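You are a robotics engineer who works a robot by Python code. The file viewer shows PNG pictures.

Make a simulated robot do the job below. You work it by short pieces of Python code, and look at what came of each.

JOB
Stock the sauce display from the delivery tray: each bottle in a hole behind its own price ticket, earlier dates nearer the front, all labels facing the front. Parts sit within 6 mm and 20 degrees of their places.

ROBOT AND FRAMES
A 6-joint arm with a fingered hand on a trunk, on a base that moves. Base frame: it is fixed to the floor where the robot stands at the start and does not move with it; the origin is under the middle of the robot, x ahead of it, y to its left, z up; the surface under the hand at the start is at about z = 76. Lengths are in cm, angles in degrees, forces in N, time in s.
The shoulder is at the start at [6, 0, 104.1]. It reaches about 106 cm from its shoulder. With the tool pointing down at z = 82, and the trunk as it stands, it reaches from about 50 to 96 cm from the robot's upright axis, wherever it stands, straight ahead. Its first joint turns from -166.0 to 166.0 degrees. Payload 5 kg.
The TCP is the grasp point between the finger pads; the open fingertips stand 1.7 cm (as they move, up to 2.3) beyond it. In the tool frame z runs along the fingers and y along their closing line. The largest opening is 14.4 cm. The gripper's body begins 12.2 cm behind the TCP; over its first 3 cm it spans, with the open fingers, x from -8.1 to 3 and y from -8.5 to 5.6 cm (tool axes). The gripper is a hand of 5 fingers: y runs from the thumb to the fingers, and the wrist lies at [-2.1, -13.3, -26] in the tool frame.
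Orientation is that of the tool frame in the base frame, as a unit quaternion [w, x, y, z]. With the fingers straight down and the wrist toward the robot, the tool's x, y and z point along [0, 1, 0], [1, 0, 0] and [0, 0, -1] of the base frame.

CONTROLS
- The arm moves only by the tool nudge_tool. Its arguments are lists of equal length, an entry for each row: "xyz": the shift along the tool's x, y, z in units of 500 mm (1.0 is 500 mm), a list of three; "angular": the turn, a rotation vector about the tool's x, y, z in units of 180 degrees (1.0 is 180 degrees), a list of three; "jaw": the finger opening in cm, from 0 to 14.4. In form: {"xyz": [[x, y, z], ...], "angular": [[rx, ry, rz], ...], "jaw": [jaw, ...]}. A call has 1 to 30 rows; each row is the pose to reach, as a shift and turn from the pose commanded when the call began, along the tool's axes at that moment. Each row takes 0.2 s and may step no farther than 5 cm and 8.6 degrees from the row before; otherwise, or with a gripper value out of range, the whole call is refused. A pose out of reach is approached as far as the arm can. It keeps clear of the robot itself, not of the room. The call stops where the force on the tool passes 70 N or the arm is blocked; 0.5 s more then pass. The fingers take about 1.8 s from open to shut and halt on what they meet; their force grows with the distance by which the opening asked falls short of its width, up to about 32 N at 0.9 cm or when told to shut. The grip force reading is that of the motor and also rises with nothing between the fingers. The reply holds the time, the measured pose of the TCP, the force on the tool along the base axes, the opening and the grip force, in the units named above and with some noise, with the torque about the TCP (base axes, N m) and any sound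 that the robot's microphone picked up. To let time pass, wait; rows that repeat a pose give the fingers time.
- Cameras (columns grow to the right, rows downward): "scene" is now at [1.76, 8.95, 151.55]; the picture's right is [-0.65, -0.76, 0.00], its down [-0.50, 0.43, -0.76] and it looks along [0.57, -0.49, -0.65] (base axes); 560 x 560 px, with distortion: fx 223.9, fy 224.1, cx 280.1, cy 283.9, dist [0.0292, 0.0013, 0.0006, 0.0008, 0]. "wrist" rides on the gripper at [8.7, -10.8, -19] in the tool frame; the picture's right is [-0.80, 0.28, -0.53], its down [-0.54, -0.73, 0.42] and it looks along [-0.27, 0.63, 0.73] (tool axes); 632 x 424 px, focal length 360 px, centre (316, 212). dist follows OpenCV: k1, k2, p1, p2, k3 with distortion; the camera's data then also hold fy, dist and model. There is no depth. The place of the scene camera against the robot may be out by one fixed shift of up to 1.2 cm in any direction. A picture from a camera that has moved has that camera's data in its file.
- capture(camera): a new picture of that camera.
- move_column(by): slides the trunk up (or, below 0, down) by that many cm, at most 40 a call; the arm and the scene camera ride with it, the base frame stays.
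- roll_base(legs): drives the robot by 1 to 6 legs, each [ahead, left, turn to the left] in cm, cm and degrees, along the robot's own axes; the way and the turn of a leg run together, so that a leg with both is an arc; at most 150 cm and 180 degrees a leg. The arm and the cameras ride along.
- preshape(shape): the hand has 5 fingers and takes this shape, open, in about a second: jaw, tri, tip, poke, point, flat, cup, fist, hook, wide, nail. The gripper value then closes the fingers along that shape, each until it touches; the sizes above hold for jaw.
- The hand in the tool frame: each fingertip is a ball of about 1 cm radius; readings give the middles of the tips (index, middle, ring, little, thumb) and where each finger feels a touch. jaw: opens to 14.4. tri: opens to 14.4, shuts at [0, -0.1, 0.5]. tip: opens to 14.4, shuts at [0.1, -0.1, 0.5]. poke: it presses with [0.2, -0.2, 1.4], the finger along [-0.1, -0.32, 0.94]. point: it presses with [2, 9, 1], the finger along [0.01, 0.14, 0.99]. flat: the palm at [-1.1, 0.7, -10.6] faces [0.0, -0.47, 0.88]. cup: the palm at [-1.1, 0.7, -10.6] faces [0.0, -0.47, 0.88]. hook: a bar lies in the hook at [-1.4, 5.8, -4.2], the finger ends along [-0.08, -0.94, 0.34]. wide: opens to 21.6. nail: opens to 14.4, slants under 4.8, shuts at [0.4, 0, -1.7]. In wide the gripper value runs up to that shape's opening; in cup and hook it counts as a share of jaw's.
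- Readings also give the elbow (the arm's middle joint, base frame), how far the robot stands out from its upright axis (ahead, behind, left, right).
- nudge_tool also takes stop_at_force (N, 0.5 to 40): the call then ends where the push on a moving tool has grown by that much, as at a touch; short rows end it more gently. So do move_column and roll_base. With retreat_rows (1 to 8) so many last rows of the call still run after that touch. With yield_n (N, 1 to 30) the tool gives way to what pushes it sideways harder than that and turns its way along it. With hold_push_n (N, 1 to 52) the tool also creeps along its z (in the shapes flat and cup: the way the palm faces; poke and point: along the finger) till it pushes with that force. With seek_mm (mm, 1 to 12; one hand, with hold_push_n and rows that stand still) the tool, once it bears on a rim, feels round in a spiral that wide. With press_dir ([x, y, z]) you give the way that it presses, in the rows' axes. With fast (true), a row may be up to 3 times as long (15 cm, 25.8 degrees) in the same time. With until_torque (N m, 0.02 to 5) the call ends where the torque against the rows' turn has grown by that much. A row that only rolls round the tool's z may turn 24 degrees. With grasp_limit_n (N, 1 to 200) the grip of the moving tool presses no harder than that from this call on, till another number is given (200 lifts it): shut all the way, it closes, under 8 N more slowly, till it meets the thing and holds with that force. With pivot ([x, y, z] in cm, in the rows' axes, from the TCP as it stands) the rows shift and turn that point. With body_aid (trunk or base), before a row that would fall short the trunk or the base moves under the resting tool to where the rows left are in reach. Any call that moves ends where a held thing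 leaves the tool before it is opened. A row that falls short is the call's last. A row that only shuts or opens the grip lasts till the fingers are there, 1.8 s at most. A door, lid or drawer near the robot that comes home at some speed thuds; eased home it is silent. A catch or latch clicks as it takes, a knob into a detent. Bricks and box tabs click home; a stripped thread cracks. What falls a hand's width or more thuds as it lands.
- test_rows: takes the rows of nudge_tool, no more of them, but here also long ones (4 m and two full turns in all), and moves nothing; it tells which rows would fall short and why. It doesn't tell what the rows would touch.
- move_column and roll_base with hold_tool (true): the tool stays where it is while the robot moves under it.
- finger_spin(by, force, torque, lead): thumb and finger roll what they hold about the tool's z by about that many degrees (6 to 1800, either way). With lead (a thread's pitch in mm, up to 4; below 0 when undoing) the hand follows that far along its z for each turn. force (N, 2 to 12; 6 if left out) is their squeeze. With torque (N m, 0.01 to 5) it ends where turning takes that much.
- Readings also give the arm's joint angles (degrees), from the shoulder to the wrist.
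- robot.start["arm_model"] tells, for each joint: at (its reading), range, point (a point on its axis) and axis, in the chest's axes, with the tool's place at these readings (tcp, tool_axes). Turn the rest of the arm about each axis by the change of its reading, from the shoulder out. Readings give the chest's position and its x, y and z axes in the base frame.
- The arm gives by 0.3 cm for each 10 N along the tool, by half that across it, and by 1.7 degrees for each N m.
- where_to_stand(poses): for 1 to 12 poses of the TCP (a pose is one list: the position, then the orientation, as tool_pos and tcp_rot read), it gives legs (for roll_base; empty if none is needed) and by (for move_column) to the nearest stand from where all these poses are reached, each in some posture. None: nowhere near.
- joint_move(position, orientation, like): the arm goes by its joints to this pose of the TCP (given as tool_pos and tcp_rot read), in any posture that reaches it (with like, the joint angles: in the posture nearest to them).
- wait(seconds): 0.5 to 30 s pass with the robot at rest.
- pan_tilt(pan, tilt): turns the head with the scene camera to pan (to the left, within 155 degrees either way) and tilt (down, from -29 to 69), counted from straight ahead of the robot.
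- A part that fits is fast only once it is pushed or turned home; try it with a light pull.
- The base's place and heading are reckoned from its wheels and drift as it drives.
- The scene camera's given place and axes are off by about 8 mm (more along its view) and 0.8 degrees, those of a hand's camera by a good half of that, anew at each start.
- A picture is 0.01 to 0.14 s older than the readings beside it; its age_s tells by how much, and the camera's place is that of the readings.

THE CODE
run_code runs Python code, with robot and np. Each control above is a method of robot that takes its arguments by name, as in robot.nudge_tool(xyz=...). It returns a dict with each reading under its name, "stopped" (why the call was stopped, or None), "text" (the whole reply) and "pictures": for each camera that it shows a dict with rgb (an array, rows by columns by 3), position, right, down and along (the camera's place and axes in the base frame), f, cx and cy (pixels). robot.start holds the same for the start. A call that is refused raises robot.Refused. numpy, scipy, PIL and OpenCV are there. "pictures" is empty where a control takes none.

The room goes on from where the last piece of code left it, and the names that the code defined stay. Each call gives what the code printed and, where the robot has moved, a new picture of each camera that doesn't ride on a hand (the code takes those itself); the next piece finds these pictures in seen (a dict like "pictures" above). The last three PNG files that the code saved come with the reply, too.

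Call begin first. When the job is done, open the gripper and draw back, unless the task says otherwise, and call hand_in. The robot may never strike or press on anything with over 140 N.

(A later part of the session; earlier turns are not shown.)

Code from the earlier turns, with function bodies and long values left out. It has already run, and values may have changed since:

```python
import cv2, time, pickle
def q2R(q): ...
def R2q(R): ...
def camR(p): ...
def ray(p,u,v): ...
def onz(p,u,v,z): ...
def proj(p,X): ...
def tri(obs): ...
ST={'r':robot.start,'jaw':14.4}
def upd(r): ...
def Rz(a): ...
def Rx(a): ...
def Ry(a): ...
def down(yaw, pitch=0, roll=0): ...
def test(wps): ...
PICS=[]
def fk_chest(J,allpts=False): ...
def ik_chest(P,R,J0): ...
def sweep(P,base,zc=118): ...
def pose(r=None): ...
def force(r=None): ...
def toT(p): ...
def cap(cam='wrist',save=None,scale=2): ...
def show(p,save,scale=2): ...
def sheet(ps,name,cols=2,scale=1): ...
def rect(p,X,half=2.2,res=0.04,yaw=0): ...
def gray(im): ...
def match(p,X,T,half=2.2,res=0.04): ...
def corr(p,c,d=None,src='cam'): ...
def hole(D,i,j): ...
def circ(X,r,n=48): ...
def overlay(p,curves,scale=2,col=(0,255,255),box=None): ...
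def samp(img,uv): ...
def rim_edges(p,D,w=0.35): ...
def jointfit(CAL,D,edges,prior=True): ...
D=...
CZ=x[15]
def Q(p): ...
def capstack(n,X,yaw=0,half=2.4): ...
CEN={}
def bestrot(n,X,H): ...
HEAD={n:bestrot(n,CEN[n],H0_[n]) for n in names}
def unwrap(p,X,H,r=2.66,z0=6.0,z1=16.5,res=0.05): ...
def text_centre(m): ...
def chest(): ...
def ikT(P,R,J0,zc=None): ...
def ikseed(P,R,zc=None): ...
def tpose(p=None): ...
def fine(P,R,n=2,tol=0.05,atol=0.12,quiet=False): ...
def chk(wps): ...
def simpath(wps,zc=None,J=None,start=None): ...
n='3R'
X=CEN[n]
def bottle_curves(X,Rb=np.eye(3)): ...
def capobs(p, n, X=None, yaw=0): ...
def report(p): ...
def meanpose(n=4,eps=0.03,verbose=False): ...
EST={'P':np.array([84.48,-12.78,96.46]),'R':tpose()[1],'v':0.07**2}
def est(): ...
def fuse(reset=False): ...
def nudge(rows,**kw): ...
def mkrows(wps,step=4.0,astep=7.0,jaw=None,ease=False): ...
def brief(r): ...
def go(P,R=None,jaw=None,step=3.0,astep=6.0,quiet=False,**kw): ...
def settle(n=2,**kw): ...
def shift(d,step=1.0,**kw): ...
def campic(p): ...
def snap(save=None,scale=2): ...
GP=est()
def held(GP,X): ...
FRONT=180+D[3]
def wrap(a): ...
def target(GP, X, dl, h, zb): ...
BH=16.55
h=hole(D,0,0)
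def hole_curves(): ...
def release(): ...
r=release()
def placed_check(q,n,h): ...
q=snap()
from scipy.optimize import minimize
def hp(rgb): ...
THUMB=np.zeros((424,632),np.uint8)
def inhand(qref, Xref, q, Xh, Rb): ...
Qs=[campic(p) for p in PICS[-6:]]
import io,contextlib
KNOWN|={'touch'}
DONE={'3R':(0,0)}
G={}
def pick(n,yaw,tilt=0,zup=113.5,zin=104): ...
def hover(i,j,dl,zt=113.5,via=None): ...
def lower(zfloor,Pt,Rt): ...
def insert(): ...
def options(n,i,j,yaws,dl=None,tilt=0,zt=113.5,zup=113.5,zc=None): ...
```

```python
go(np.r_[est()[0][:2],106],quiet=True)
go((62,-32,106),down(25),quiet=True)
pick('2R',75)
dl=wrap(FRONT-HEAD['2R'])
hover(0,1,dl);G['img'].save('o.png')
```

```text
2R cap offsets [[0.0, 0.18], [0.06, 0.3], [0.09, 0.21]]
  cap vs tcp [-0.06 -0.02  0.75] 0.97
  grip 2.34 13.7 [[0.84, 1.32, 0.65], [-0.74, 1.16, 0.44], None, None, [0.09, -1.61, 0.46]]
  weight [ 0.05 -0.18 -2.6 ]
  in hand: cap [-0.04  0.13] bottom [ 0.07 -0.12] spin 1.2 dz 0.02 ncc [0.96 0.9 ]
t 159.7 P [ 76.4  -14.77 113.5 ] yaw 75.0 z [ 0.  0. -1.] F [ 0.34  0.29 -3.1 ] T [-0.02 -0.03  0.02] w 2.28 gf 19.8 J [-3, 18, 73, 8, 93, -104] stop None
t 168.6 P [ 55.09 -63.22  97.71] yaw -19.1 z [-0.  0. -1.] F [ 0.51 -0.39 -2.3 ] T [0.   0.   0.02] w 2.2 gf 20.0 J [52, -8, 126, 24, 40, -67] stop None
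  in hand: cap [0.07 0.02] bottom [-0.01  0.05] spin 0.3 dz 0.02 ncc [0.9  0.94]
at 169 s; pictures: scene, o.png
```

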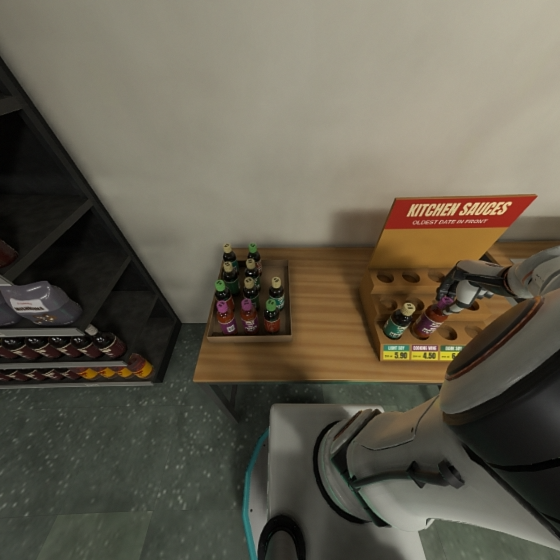

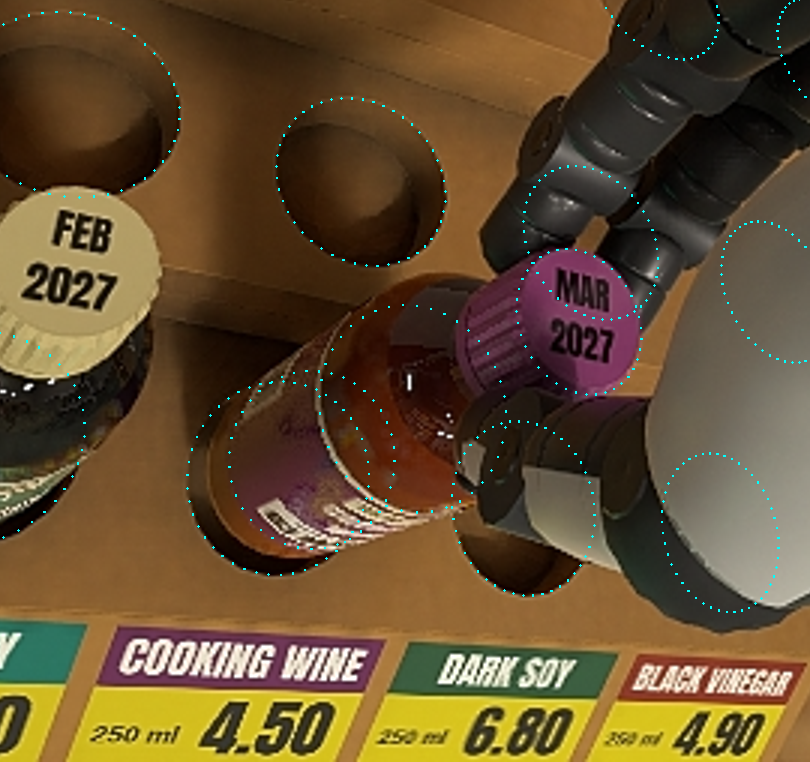

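```python
insert()
```

```text
bottom over floor 0.04 F [ 0.14 -0.2  -1.71] stopped True
  F [ 0.57 -0.19  0.98]
2R placed: score 0.95 yaw err 0 offset [0.18 0.02]
at 182 s; pictures: scene, o.png
```

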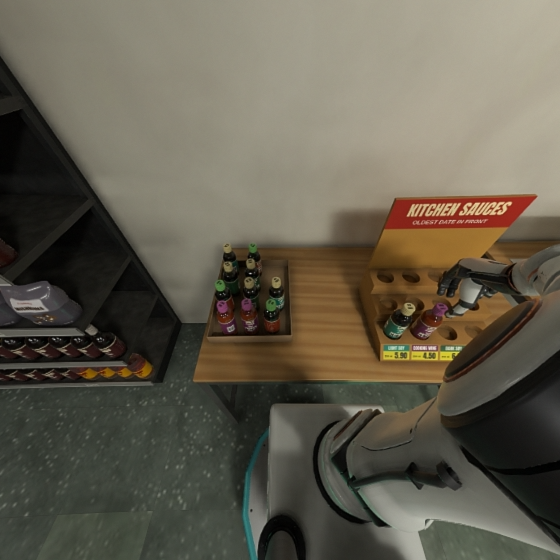

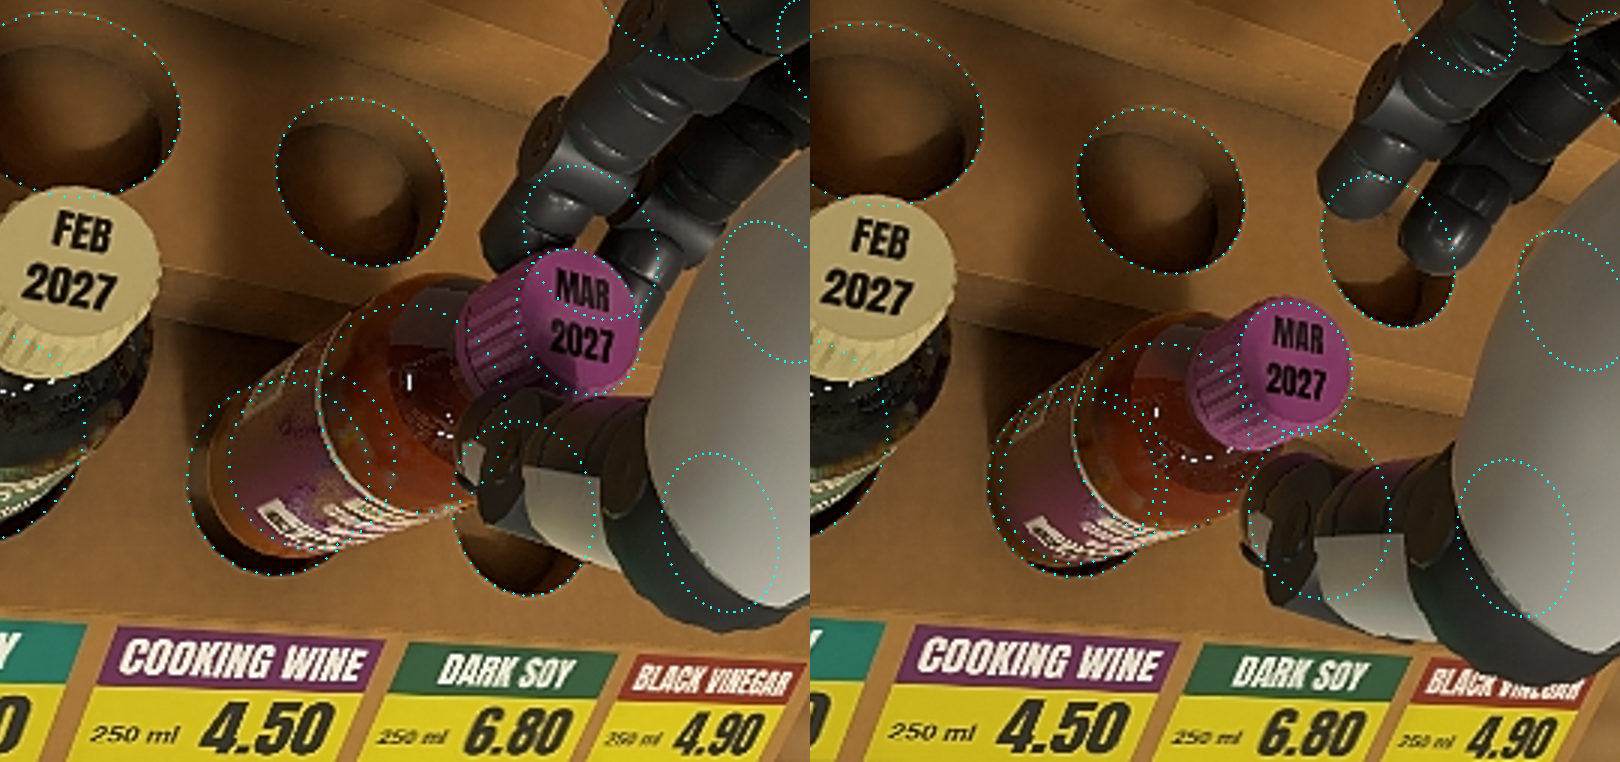

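```python
go(np.r_[est()[0][:2],106],quiet=True)
go((62,-32,106),down(15),quiet=True)
pick('1M',50)
hover(0,2,wrap(FRONT-HEAD['1M']));G['img'].save('o.png')
```

```text
1M cap offsets [[-0.03, 0.03], [0.09, -0.03], [0.12, -0.06]]
  cap vs tcp [-0.05  0.02  0.76] 0.96
  grip 2.39 19.6 [[0.88, 1.45, 0.5], [-0.8, 1.5, 0.48], None, None, [0.01, -1.48, 0.42]]
  weight [ 0.1   0.04 -2.97]
  in hand: cap [0.15 0.13] bottom [0.15 0.02] spin 0.7 dz 0.07 ncc [0.97 0.98]
t 206.5 P [ 67.89  -4.45 113.57] yaw 50.1 z [ 0. -0. -1.] F [ 0.48  0.12 -3.5 ] T [ 0.02 -0.   -0.01] w 2.38 gf 20.1 J [-20, -1, 96, 5, 63, -55] stop None
t 216.9 P [ 55.08 -72.4   97.71] yaw -80.5 z [-0. -0. -1.] F [-0.34  0.12 -2.7 ] T [0.06 0.01 0.01] w 2.36 gf 19.6 J [42, 1, 117, -50, 45, 53] stop None
  in hand: cap [-0.07  0.04] bottom [-0.  -0.4] spin 2.7 dz -0.10 ncc [0.71 0.35]
at 217 s; pictures: scene, o.png
```

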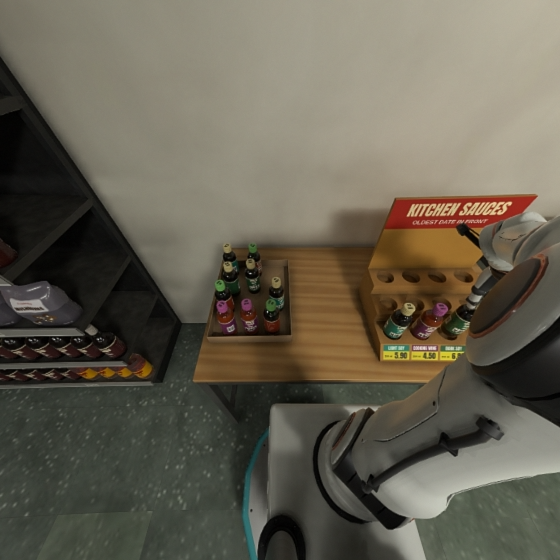

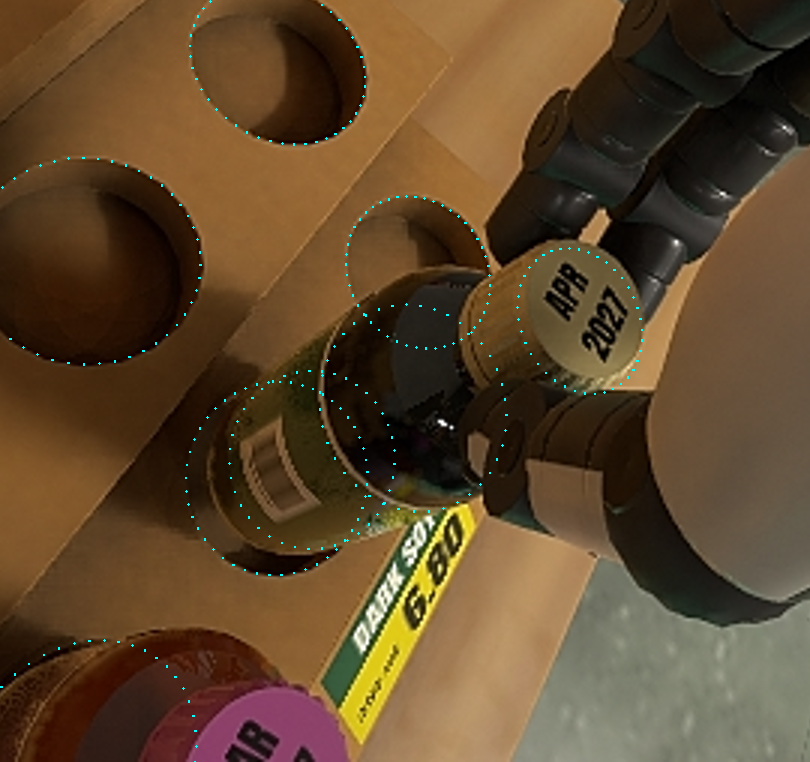

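```python
def inhand(qref,Xref,q,Xh,Rb):
    th=np.radians(np.arange(0,360,3.));N=np.stack([np.cos(th),np.sin(th),0*th],1);zz=np.arange(7.0,14.9,0.12)
    L=(2.62*N[None]-zz[:,None,None]*np.array([0,0,1.])).reshape(-1,3);NN=np.tile(N,(len(zz),1))
    d=qref['position']-(L+Xref);ok=(d*NN).sum(1)/np.linalg.norm(d,axis=1)>0.12
    uv=proj(qref,L+Xref);ok&=THUMB[np.clip(uv[:,1].astype(int),0,423),np.clip(uv[:,0].astype(int),0,631)]==0;L=L[ok]
    g=np.arange(-1.2,1.21,0.07);C=np.array([(a,b,0) for a in g for b in g if a*a+b*b<1.25**2])
    A,B=hp(qref['rgb']),hp(q['rgb'])
    def sm(I,p,Y): return samp(I,proj(p,Y)[:,None,:])[:,0]
    def nrm(v): v=v-v.mean();return v/np.linalg.norm(v)
    rl,rc=nrm(sm(A,qref,L+Xref)),nrm(sm(A,qref,C+Xref))
    def W(Y,x):
        Y=Y@(Rz(x[4]*10)@Rb).T;s=(-Y[:,2]/BH)[:,None];return Xh+Y+np.r_[x[:2],x[5]]*(1-s)+np.r_[x[2:4],x[5]]*s
    sl=lambda x: rl@nrm(sm(B,q,W(L,x)))
    sk=lambda x: rc@nrm(sm(B,q,W(C,x)))
    def f(x): return -sl(x)-sk(x)+0.01*(x[5]/0.1)**2+0.002*(x[4]/0.3)**2
    st=max([np.array([a,b,a,b,s,0.]) for a in np.arange(-.6,.61,.1) for b in np.arange(-.6,.61,.1) for s in(-.5,0,.5)],key=sk)
    st=max([np.r_[st[:2],a,b,st[4:]] for a in np.arange(-1.2,1.21,.15) for b in np.arange(-1.2,1.21,.15)],key=sl)
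    o=minimize(f,st,method='Nelder-Mead',options=dict(initial_simplex=st+np.r_[np.zeros((1,6)),0.07*np.eye(6)],xatol=2e-3,fatol=1e-4,maxfev=900))
    x=o.x;sc=(sl(x),sk(x));print('  in hand: cap',x[:2],'bottom',x[2:4],'spin %.1f dz %.2f'%(x[4]*10,x[5]),'ncc',np.array(sc));return x,sc
G['x'],G['sc']=inhand(G['qref'],G['X'],snap(),*held(G['GP'],G['X']))
if min(G['sc'])>0.65: insert()
```

```text
in hand: cap [-0.   -0.26] bottom [-0.03 -0.1 ] spin 1.2 dz -0.01 ncc [0.9  0.97]
  bottom over floor 0.05 F [ 0.28 -0.27 -2.11] stopped True
  F [0.31 0.24 1.53]
1M placed: score 0.98 yaw err 2 offset [-0.13 -0.21]
at 230 s; pictures: scene, o.png
```

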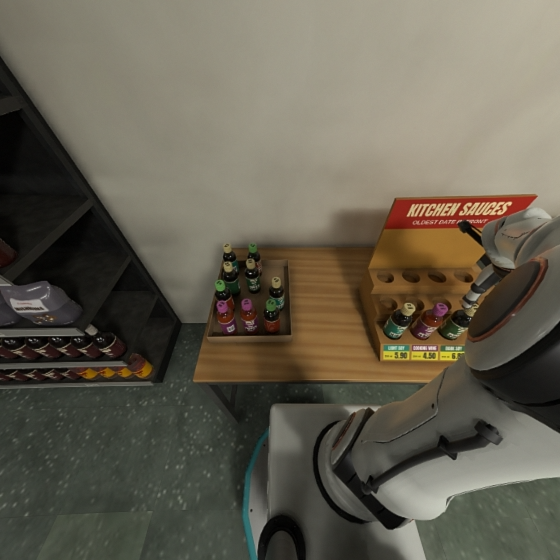

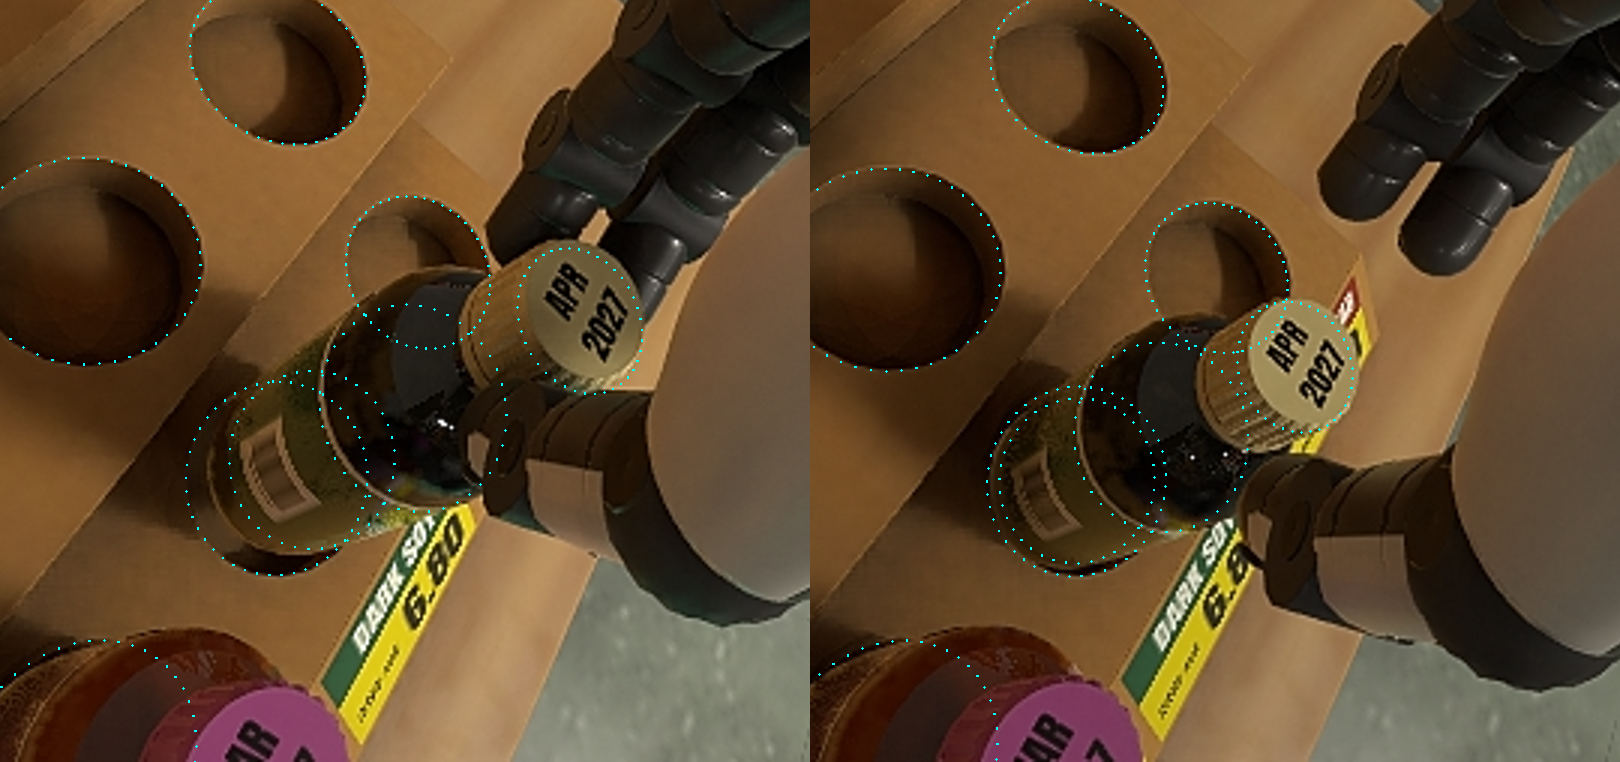

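```python
ROT={}
_capobs=capobs
def capobs(p,n,X=None,yaw=None):
    return _capobs(p,n,X,ROT.get(n,0) if yaw is None else yaw)
def need(n): return wrap(FRONT-HEAD[n]-ROT.get(n,0))
def turn_in_tray(n,y0,dl):
    pick(n,y0,zup=0)
    GP,X=G['GP'],G['X'];Pt,Rt=target(GP,X,dl,X,CZ-BH+1.5);Pm,Rm=target(GP,X,dl/2,X,CZ-BH+1.5)
    assert chk([(Pm,Rm),(Pt,Rt),(Pt-[0,0,2],Rt)])
    r=go(Pm,Rm,quiet=True);assert not r['stopped'];r=go(Pt,Rt);assert not r['stopped']
    x,sc=inhand(G['qref'],X,snap(),*held(GP,X));assert min(sc)>0.55 and np.linalg.norm(x[2:4]-x[:2])<0.7
    lower(CZ-BH,Pt,Rt);release();r=shift([0,0,4],step=1.0,stop_at_force=5,quiet=True)
    q=snap();r0=ROT.get(n,0)+dl
    sc,d,Y=max([(capobs(q,n,X,r0+d)[1],d,capobs(q,n,X,r0+d)[0]) for d in np.arange(-10,10.1,1)],key=lambda t:t[0])
    print(n,'turned: score %.2f'%sc,'yaw err',d,'moved',(Y-X)[:2]);ROT[n]=r0+d;CEN[n]=Y
    overlay(q,bottle_curves(Y),3,box=(130,170,400,424)).save('o.png')
Pp=CEN['1L']-[0,0,.75];J,e=ikseed(Pp,down(85));simpath([(Pp,down(25)),(Pp,down(-30))],J=J,start=(Pp,down(85)))
go(np.r_[est()[0][:2],106],quiet=True)
go((62,-32,106),down(0),quiet=True)
turn_in_tray('1L',85,-115)
```

```text
sim min [-50.  12.  97. -63.  22. -87.] max [-27.  23. 113.  32.  72.  82.] err 0.0 maxstep 36.0
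TEST ['would fall short: row 13, 14, 15 (row 13: joint 2 at its end (1 is at the shoulder); short by 1.8 cm and 0.0 degrees; the last pose is in reach with the trunk moved by -35.0 cm; with body_aid the robot looks for a place from which the rows are in reach)', 'fingertips at the last pose, as now bent (base frame): [[66.6, -6.3, -0.4], [69.0, -7.1, -0.4], [69.5, -12.4, 8.1], [71.0, -13.1, 9.0], [65.2, -13.9, -0.2]]']
Traceback (most recent call last):
  File "code37", line 21, in <module>
    turn_in_tray('1L',85,-115)
    ~~~~~~~~~~~~^^^^^^^^^^^^^^
  File "code37", line 8, in turn_in_tray
    pick(n,y0,zup=0)
    ~~~~^^^^^^^^^^^^
  File "code32", line 11, in pick
    assert chk(wps)
           ~~~^^^^^
AssertionError
at 236 s; pictures: scene
```

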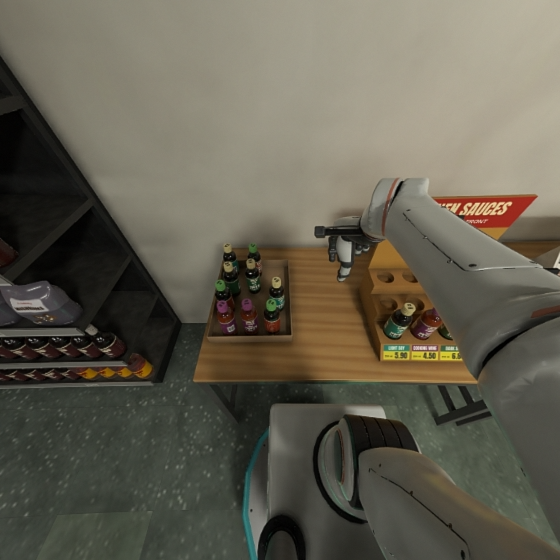

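```python
def turn_in_tray(n,y0,dl):
    pick(n,y0,zup=93.0)
    GP,X=G['GP'],G['X'];Pt,Rt=target(GP,X,dl,X,CZ-BH+1.5);Pm,Rm=target(GP,X,dl/2,X,CZ-BH+1.5)
    assert chk([(Pm,Rm),(Pt,Rt),(Pt-[0,0,2],Rt)])
    r=go(Pm,Rm,astep=4,quiet=True);assert not r['stopped'];r=go(Pt,Rt,astep=4);assert not r['stopped']
    x,sc=inhand(G['qref'],X,snap(),*held(GP,X));assert min(sc)>0.55 and np.linalg.norm(x[2:4]-x[:2])<0.7
    lower(CZ-BH,Pt,Rt);release();r=shift([0,0,4],step=1.0,stop_at_force=5,quiet=True)
    q=snap();r0=ROT.get(n,0)+dl
    sc,d,Y=max([(capobs(q,n,X,r0+d)[1],d,capobs(q,n,X,r0+d)[0]) for d in np.arange(-10,10.1,1)],key=lambda t:t[0])
    print(n,'turned: score %.2f'%sc,'yaw err',d,'moved',(Y-X)[:2]);ROT[n]=r0+d;CEN[n]=Y
    overlay(q,bottle_curves(Y),3,box=(130,170,400,424)).save('o.png')
turn_in_tray('1L',85,-115)
```

```text
1L cap offsets [[0.06, -0.03], [0.12, 0.0], [0.03, 0.09]]
  cap vs tcp [0.07 0.09 0.77] 0.98
  grip 2.15 19.9 [[0.98, 1.45, 0.55], [-0.72, 1.57, 0.56], None, None, [0.12, -1.42, 0.41]]
  weight [-0.09  0.22 -2.78]
  in hand: cap [0.01 0.19] bottom [-0.07  0.04] spin 1.4 dz 0.02 ncc [0.97 0.98]
t 261.6 P [66.79  5.97 93.58] yaw -30.0 z [ 0. -0. -1.] F [-0.7   0.34 -3.  ] T [ 0.03 -0.01 -0.03] w 2.07 gf 19.8 J [-50, 22, 96, -63, 73, 80] stop None
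  in hand: cap [ 0.14 -0.05] bottom [-0.09 -0.16] spin 1.4 dz -0.01 ncc [0.94 0.96]
  bottom over floor 0.06 F [-0.03 -0.16 -2.3 ] stopped True
  F [-0.2  -0.23 -0.56]
1L turned: score 0.97 yaw err 2.0 moved [-0.01 -0.26]
at 272 s; pictures: scene, o.png
```

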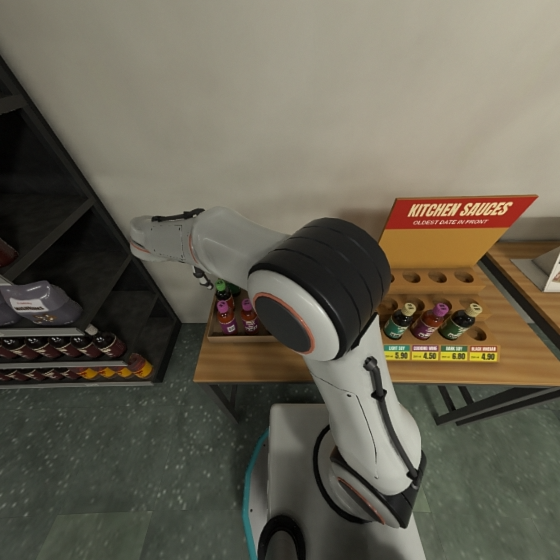

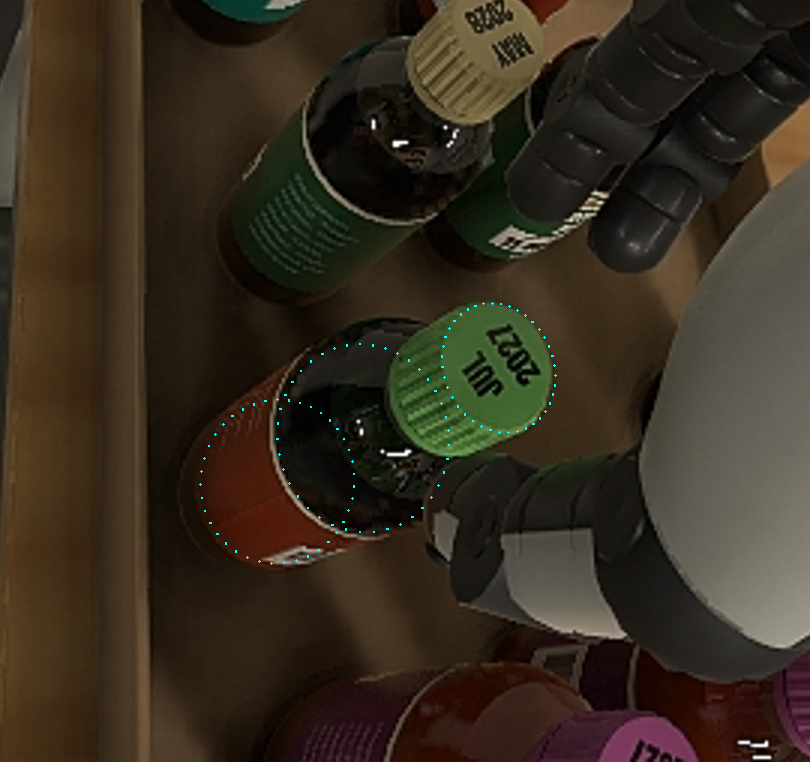

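```python
print(need('1L'));options('1L',0,3,[45],dl=need('1L'))
shift([0,0,5],quiet=True)
pick('1L',45)
x,sc=hover(0,3,need('1L'));G['img'].save('o.png')
if min(sc)>0.65: insert()
```

```text
-121.0842605457118
1L 45 -76 sim min [-33. -26.  88. -40.  32. -32.] max [ 51.  12. 119.   8.  62.  40.] err 0.0 maxstep 10.0
1L cap offsets [[0.07, 0.23], [0.06, 0.14], [0.15, 0.13]]
  cap vs tcp [-0.14  0.13  0.75] 0.86
  grip 2.43 19.9 [[0.99, 1.64, 0.54], [-0.7, 1.46, 0.51], None, None, [-0.01, -1.39, 0.41]]
  weight [ 0.25  0.12 -2.88]
  in hand: cap [0.21 0.15] bottom [ 0.1  -0.05] spin 1.5 dz -0.05 ncc [0.97 0.96]
t 294.0 P [ 66.84   5.62 113.44] yaw 44.9 z [-0. -0. -1.] F [-0.63  0.87 -2.7 ] T [0.01 0.   0.04] w 2.37 gf 20.3 J [-33, 4, 91, -6, 58, -31] stop None
t 306.3 P [ 55.01 -81.61  97.69] yaw -76.2 z [ 0. -0. -1.] F [-0.07  0.7  -2.1 ] T [-0.01  0.04 -0.02] w 2.2 gf 19.6 J [51, 10, 106, -39, 38, 36] stop None
  in hand: cap [ 0.03 -0.1 ] bottom [ 0.12 -0.06] spin 2.7 dz 0.05 ncc [0.89 0.95]
  bottom over floor 0.10 F [-0.05  0.1  -2.7 ] stopped True
  F [-0.11  0.02  1.86]
1L placed: score 0.98 yaw err 4 offset [ 0.02 -0.07]
at 321 s; pictures: scene, o.png
```

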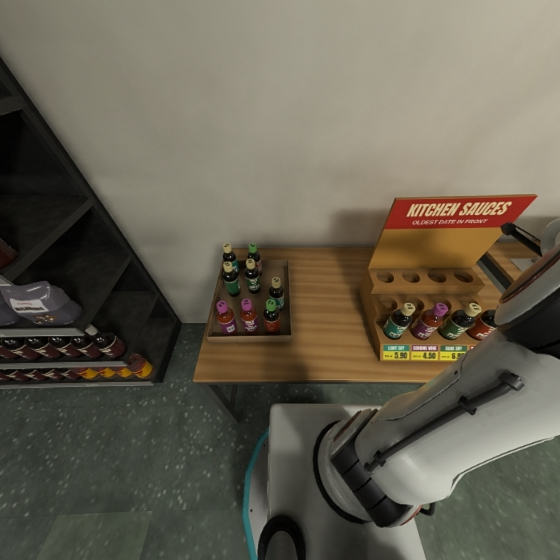

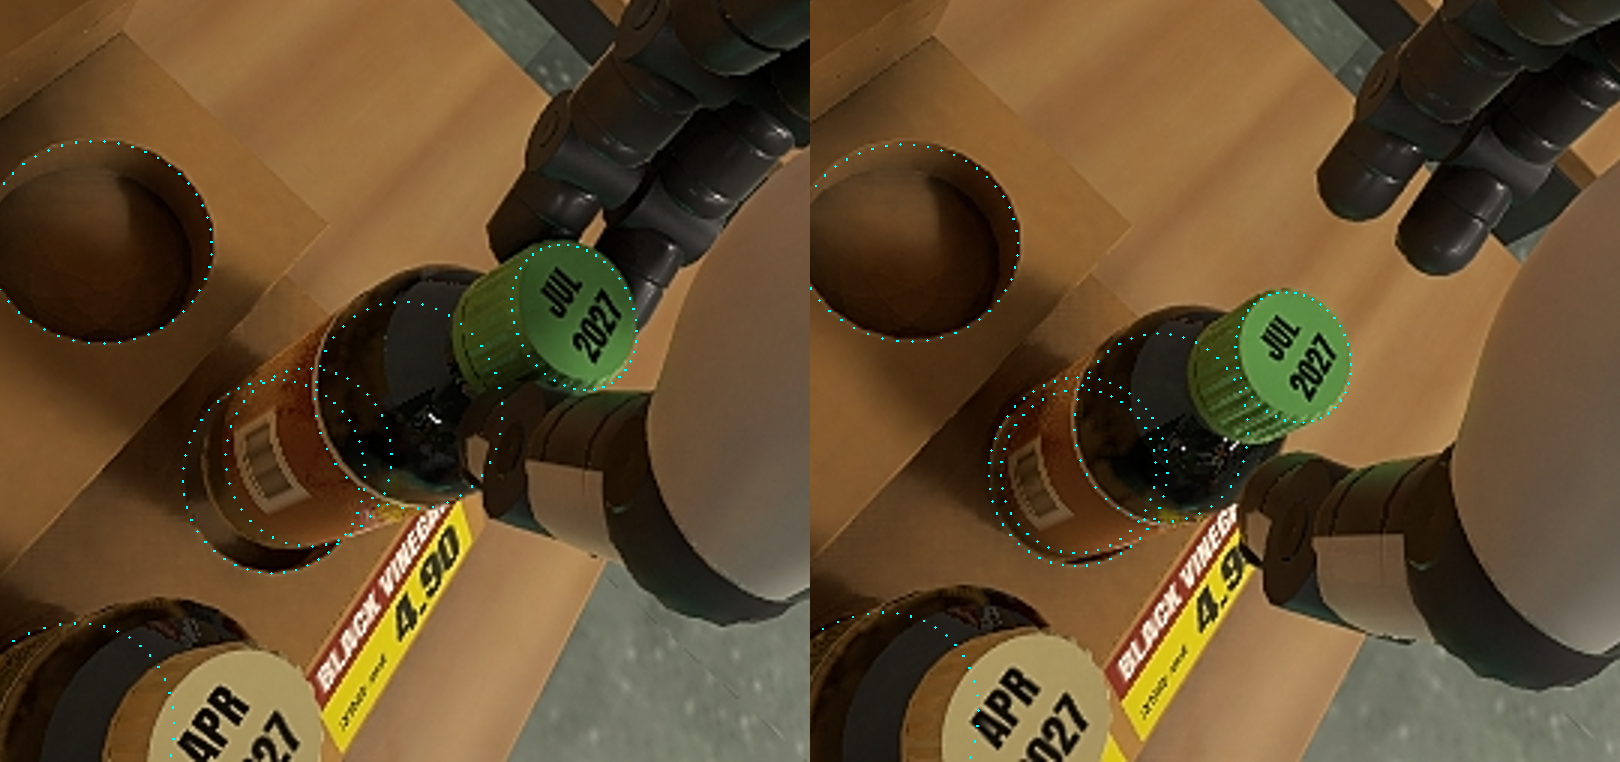

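```python
Pp=CEN['0R']-[0,0,.75]
for zc in(104,96):
    J,e=ikseed(Pp,down(85),zc);simpath([(Pp,down(25)),(Pp,down(-35))],zc,J=J,start=(Pp,down(85)))
options('0R',1,3,[45,70],dl=-123);options('2M',1,2,[-20,0,15]);options('0L',1,1,[70,85]);options('3L',1,0,[70,80],zc=112)
```

```text
sim min [ -42.  -14.  129.  -64.   19. -111.] max [ -8.  -2. 141.  37.  64.  89.] err 0.0 maxstep 52.0
sim min [ -42.  -21.  122.  -62.   35. -103.] max [ -8.  -8. 134.  24.  75.  75.] err 0.0 maxstep 37.0
0R 45 -78 sim min [-14. -27.  75. -44.  39. -64.] max [ 43.  19. 133.  23.  69.  41.] err 0.0 maxstep 11.0
0R 70 -53 sim min [  -9.  -20.   78.  -19.   37. -102.] max [ 49.  17. 126.  27.  81.  -2.] err 0.0 maxstep 12.0
2M -20 -36 sim min [-33. -10.  76. -55.  34. -29.] max [ 47.  19. 106.   4.  80.  60.] err 0.0 maxstep 12.0
2M 0 -16 sim min [-29. -10.  82. -41.  42. -67.] max [ 51.  15. 106.  21.  67.  39.] err 0.0 maxstep 11.0
2M 15 -1 sim min [-25.  -8.  79. -24.  34. -88.] max [ 54.  16. 104.  23.  78.  11.] err 0.0 maxstep 10.0
0L 70 -81 sim min [-31. -27.  96. -56.  44. -76.] max [ 25.   4. 120.  27.  78.  64.] err 0.0 maxstep 11.0
0L 85 -66 sim min [-28. -26.  95. -48.  46. -97.] max [ 29.   5. 119.  27.  78.  49.] err 0.0 maxstep 12.0
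3L 70 -81 sim min [-20.  -8.  36. -63.  43. -83.] max [ 14.  50. 123.  19.  84.  84.] err 0.0 maxstep 25.0
3L 80 -71 sim min [-20. -10.  12. -62.  42. -94.] max [ 16.  63. 126.  16. 103.  78.] err 0.2 maxstep 43.0
at 321 s; pictures: none, as the robot has not moved
```

```python
def col(by):
    P0=est()[0];r=upd(robot.move_column(by=by));EST['P']=P0+[0,0,by];EST['v']+=0.1**2;fuse(np.linalg.norm(pose()[0]-EST['P'])>0.5);brief(r);return r
go(np.r_[est()[0][:2],108],quiet=True)
go((62,-32,112),down(10),quiet=True)
col(-6)
turn_in_tray('0R',85,-120)
```

```text
t 329.5 P [ 62.08 -31.85 105.8 ] yaw 9.8 z [ 0.   -0.01 -1.  ] F [1.02 0.88 0.4 ] T [0.02 0.   0.01] w 5.33 gf 0.0 J [9, -24, 120, -1, 57, -40] stop None
0R cap offsets [[0.21, 0.21], [0.21, 0.21], [0.27, 0.21]]
  cap vs tcp [-0.17 -0.06  0.73] 0.97
  grip 2.12 20.6 [[0.91, 1.45, 0.55], [-0.85, 1.08, 0.44], None, None, [0.16, -1.58, 0.41]]
  weight [-0.13  0.07 -2.64]
  in hand: cap [0.03 0.15] bottom [ 0.1  -0.01] spin 0.2 dz -0.00 ncc [0.96 0.97]
t 354.8 P [ 58.37 -12.54  93.67] yaw -34.9 z [-0.  0. -1.] F [ 0.39 -0.31 -2.6 ] T [ 0.02 -0.01 -0.01] w 2.15 gf 20.4 J [-42, -10, 125, -62, 74, 76] stop None
  in hand: cap [ 0.06 -0.1 ] bottom [-0.01  0.03] spin 0.3 dz 0.01 ncc [0.83 0.97]
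  bottom over floor 0.15 F [-0.49  0.43 -1.  ] stopped True
  F [-0.4   0.31  1.51]
0R turned: score 0.97 yaw err 0.0 moved [-0.12 -0.14]
at 368 s; pictures: scene, o.png
```

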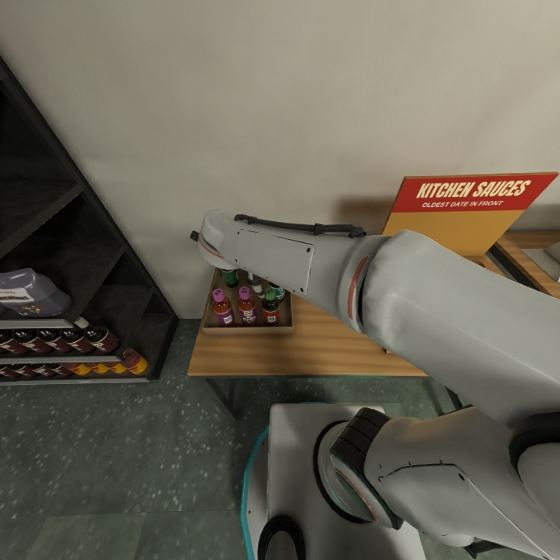

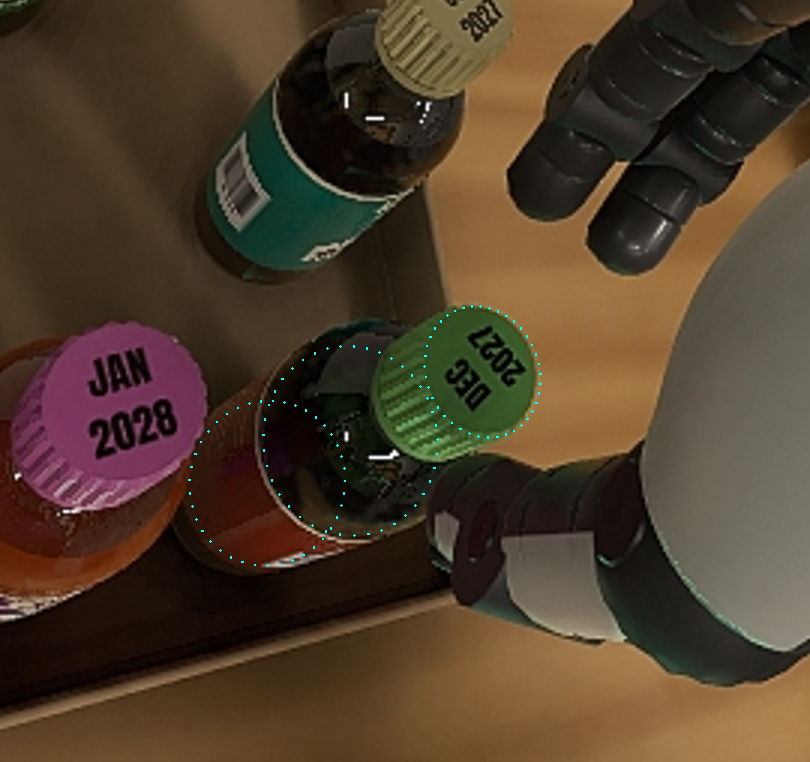

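```python
col(6)
pick('0R',65)
x,sc=hover(1,3,need('0R'));G['img'].save('o.png')
if min(sc)>0.65: insert()
```

```text
t 369.1 P [ 58.38 -12.58 101.99] yaw -34.8 z [-0.  0. -1.] F [-0.97 -0.25  0.5 ] T [ 0.02 -0.05 -0.01] w 5.43 gf 0.1 J [-42, -11, 122, -62, 77, 72] stop None
0R cap offsets [[0.11, 0.42], [0.07, 0.3], [0.18, 0.38]]
  cap vs tcp [ 0.05 -0.04  0.74] 0.97
  grip 2.23 18.0 [[0.89, 1.53, 0.65], [-0.78, 1.61, 0.53], None, None, [0.04, -1.4, 0.39]]
  weight [ 0.08  0.14 -2.85]
  in hand: cap [0.12 0.25] bottom [0.1  0.06] spin 1.4 dz 0.00 ncc [0.97 0.95]
t 389.2 P [ 58.37 -12.16 113.5 ] yaw 65.0 z [ 0.  0. -1.] F [ 0.   -0.41 -2.4 ] T [0. 0. 0.] w 2.24 gf 20.2 J [-10, -14, 110, 11, 77, -86] stop None
t 399.1 P [ 64.01 -81.44 102.2 ] yaw -58.1 z [-0. -0. -1.] F [-0.29  0.34 -2.6 ] T [-0.04  0.02  0.  ] w 2.28 gf 19.9 J [48, 16, 92, -22, 42, 6] stop None
  in hand: cap [ 0.18 -0.22] bottom [ 0.14 -0.13] spin 1.2 dz 0.00 ncc [0.92 0.97]
  bottom over floor 0.17 F [ 0.16  0.13 -2.35] stopped True
  F [ 0.16  0.21 -0.54]
0R placed: score 0.98 yaw err 2 offset [-0.08  0.09]
at 411 s; pictures: scene, o.png
```

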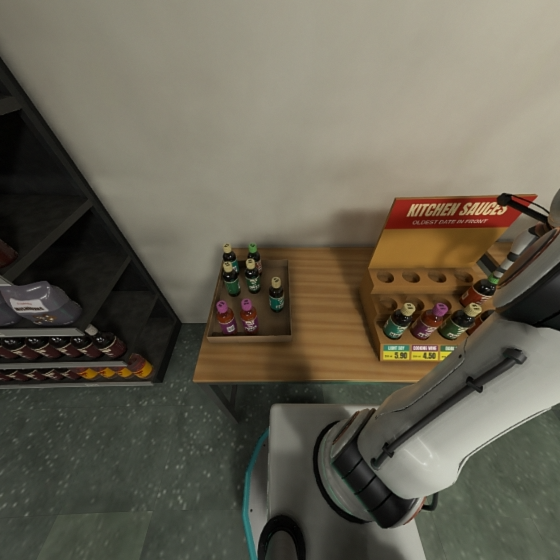

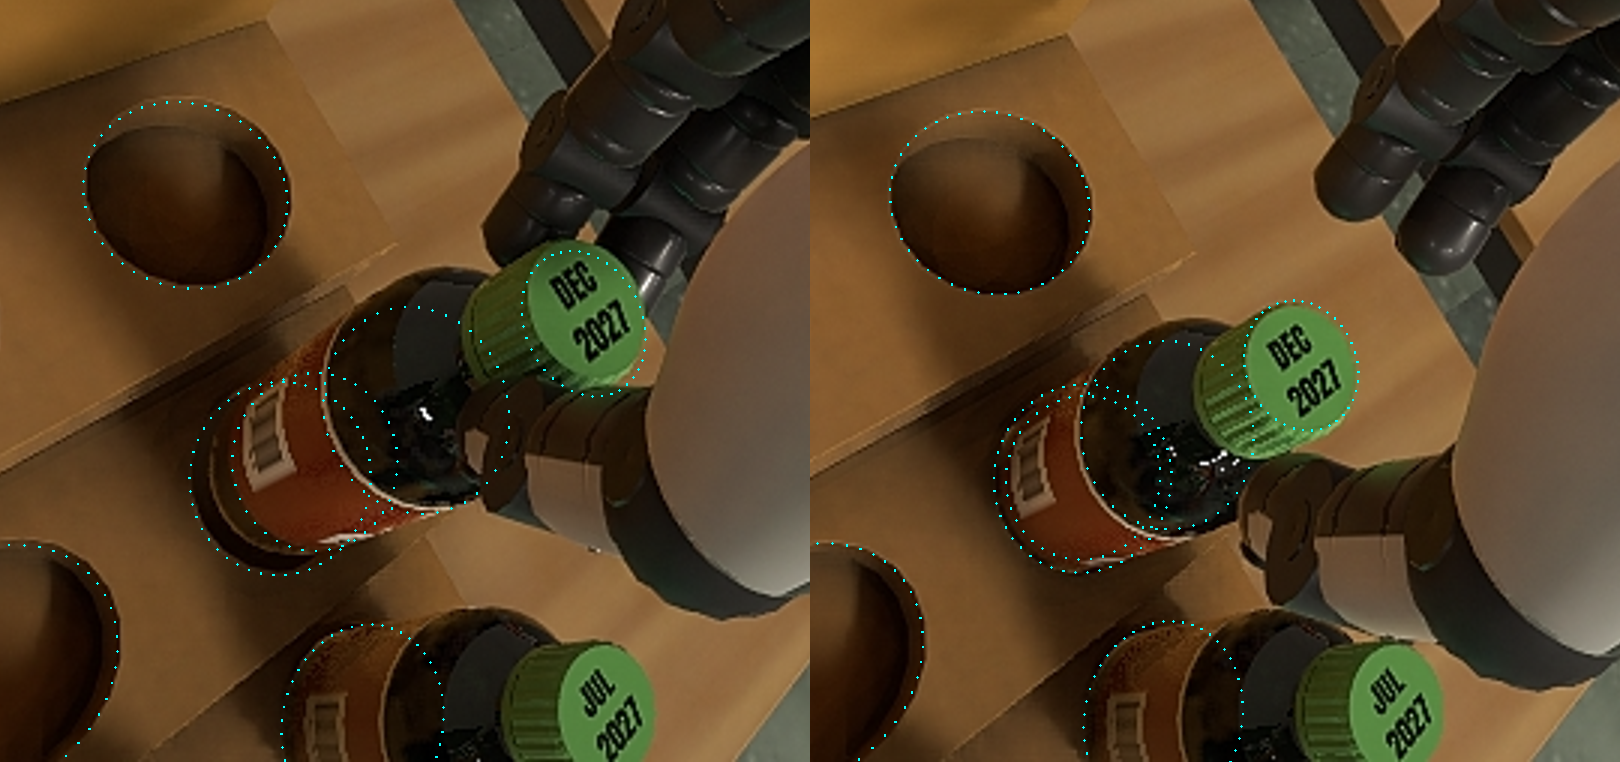

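```python
def leave(yaw=0,z=110):
    P,R=est();go(np.r_[P[:2],max(z,P[2])],R,quiet=True);go((61,-34,max(z,P[2])),down(yaw),quiet=True)
def via(dl,f=0.55,z=113.5): return [(np.array([62,-34,z]),Rz(dl*f)@G['GP'][1])]
leave(-10)
pick('2M',0)
dl=need('2M');x,sc=hover(1,2,dl,via=via(dl));G['img'].save('o.png')
if min(sc)>0.65: insert()
```

```text
2M cap offsets [[0.06, 0.0], [0.03, 0.03], [0.06, 0.0]]
  cap vs tcp [0.04 0.02 0.76] 0.96
  grip 2.51 14.3 [[0.85, 1.53, 0.48], [-0.78, 1.58, 0.48], None, None, [0.07, -1.36, 0.39]]
  weight [ 0.22  0.18 -3.33]
  in hand: cap [ 0.26 -0.01] bottom [ 0.04 -0.25] spin 0.3 dz -0.00 ncc [0.96 0.93]
t 437.3 P [ 77.41  -4.   113.49] yaw -0.1 z [-0. -0. -1.] F [ 0.61  0.05 -4.1 ] T [ 0.05  0.   -0.02] w 2.33 gf 19.7 J [-29, 11, 82, -39, 65, 19] stop None
t 448.3 P [ 63.85 -72.28 102.21] yaw -16.1 z [-0. -0. -1.] F [ 0.7  -0.34 -3.3 ] T [ 0.   -0.01 -0.02] w 2.34 gf 20.4 J [51, 10, 99, 17, 50, -65] stop None
  in hand: cap [ 0.24 -0.08] bottom [ 0.03 -0.04] spin 0.3 dz -0.03 ncc [0.95 0.96]
  bottom over floor 0.02 F [ 0.2   0.19 -3.04] stopped True
  F [0.54 0.77 1.52]
2M placed: score 0.95 yaw err 0 offset [ 0.17 -0.05]
at 462 s; pictures: scene, o.png
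```

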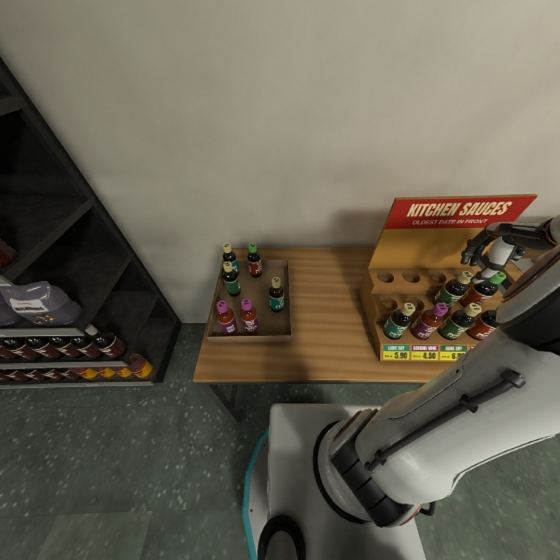

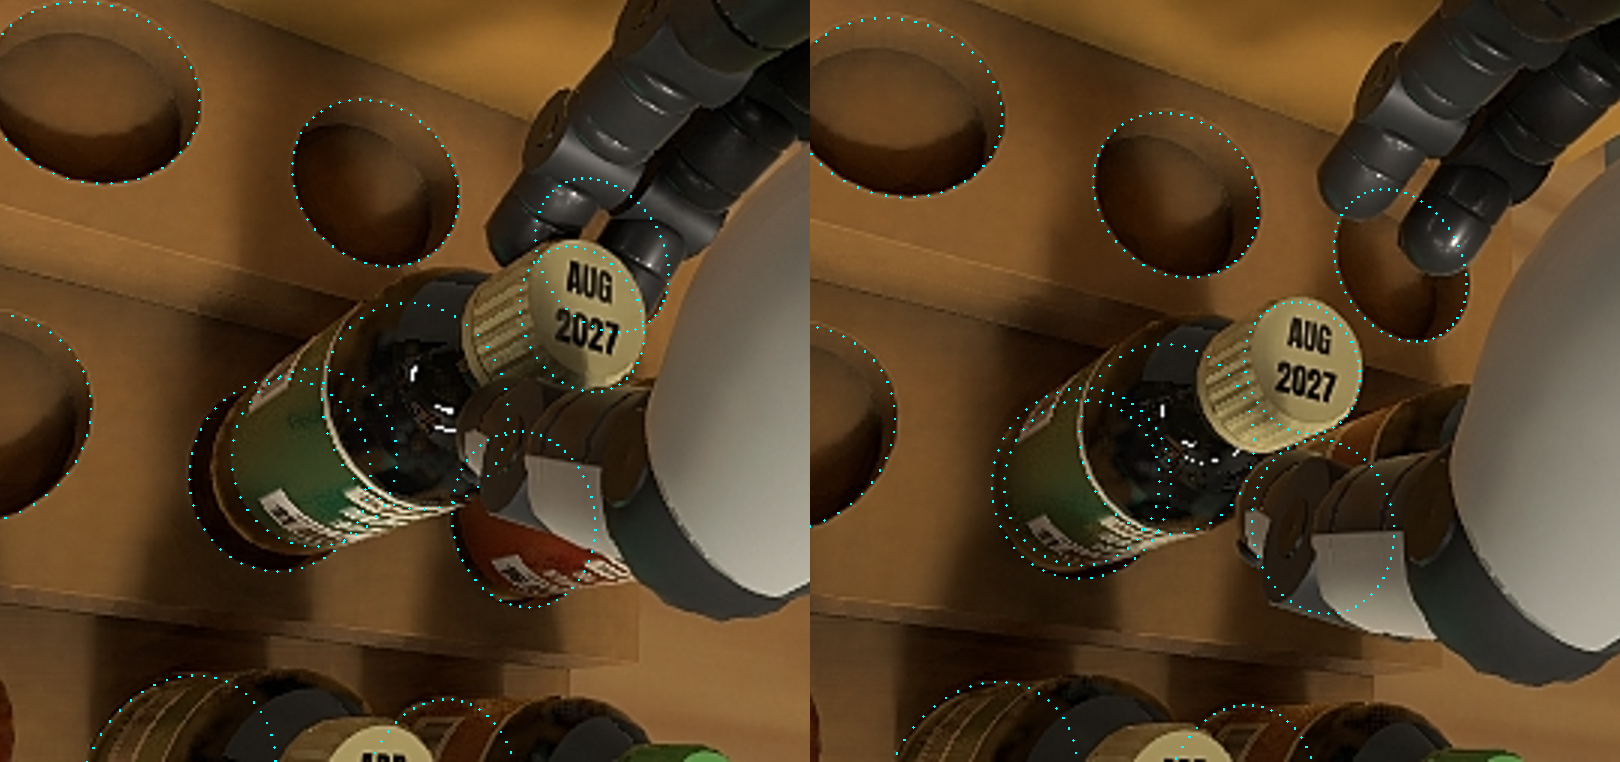

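```python
leave(20)
pick('0L',85)
dl=need('0L');x,sc=hover(1,1,dl,via=via(dl));G['img'].save('o.png')
if min(sc)>0.65: insert()
```

```text
0L cap offsets [[0.12, 0.15], [0.12, 0.09], [0.21, 0.12]]
  cap vs tcp [-0.12 -0.04  0.77] 0.98
  grip 2.32 13.9 [[0.87, 1.43, 0.61], [-0.87, 1.11, 0.46], None, None, [0.14, -1.59, 0.4]]
  weight [-0.2  -0.01 -2.41]
  in hand: cap [-0.02  0.12] bottom [ 0.08 -0.07] spin 0.4 dz -0.00 ncc [0.95 0.97]
t 487.5 P [ 57.85   3.35 113.56] yaw 85.0 z [-0. -0. -1.] F [ 0.68  0.58 -3.4 ] T [-0.02 -0.03 -0.01] w 2.27 gf 20.2 J [-28, 0, 95, 11, 79, -88] stop None
t 499.3 P [ 63.71 -63.21 102.17] yaw -66.1 z [-0.  0. -1.] F [-0.53  0.07 -3.2 ] T [ 0.03 -0.01 -0.02] w 2.13 gf 20.4 J [29, -2, 113, -46, 50, 44] stop None
  in hand: cap [0.08 0.02] bottom [0.29 0.03] spin -1.6 dz 0.06 ncc [0.89 0.97]
  bottom over floor 0.08 F [ 0.58 -0.11 -0.56] stopped True
  F [ 0.58 -0.11 -0.56]
0L placed: score 0.98 yaw err -2 offset [0.11 0.12]
at 510 s; pictures: scene, o.png
```

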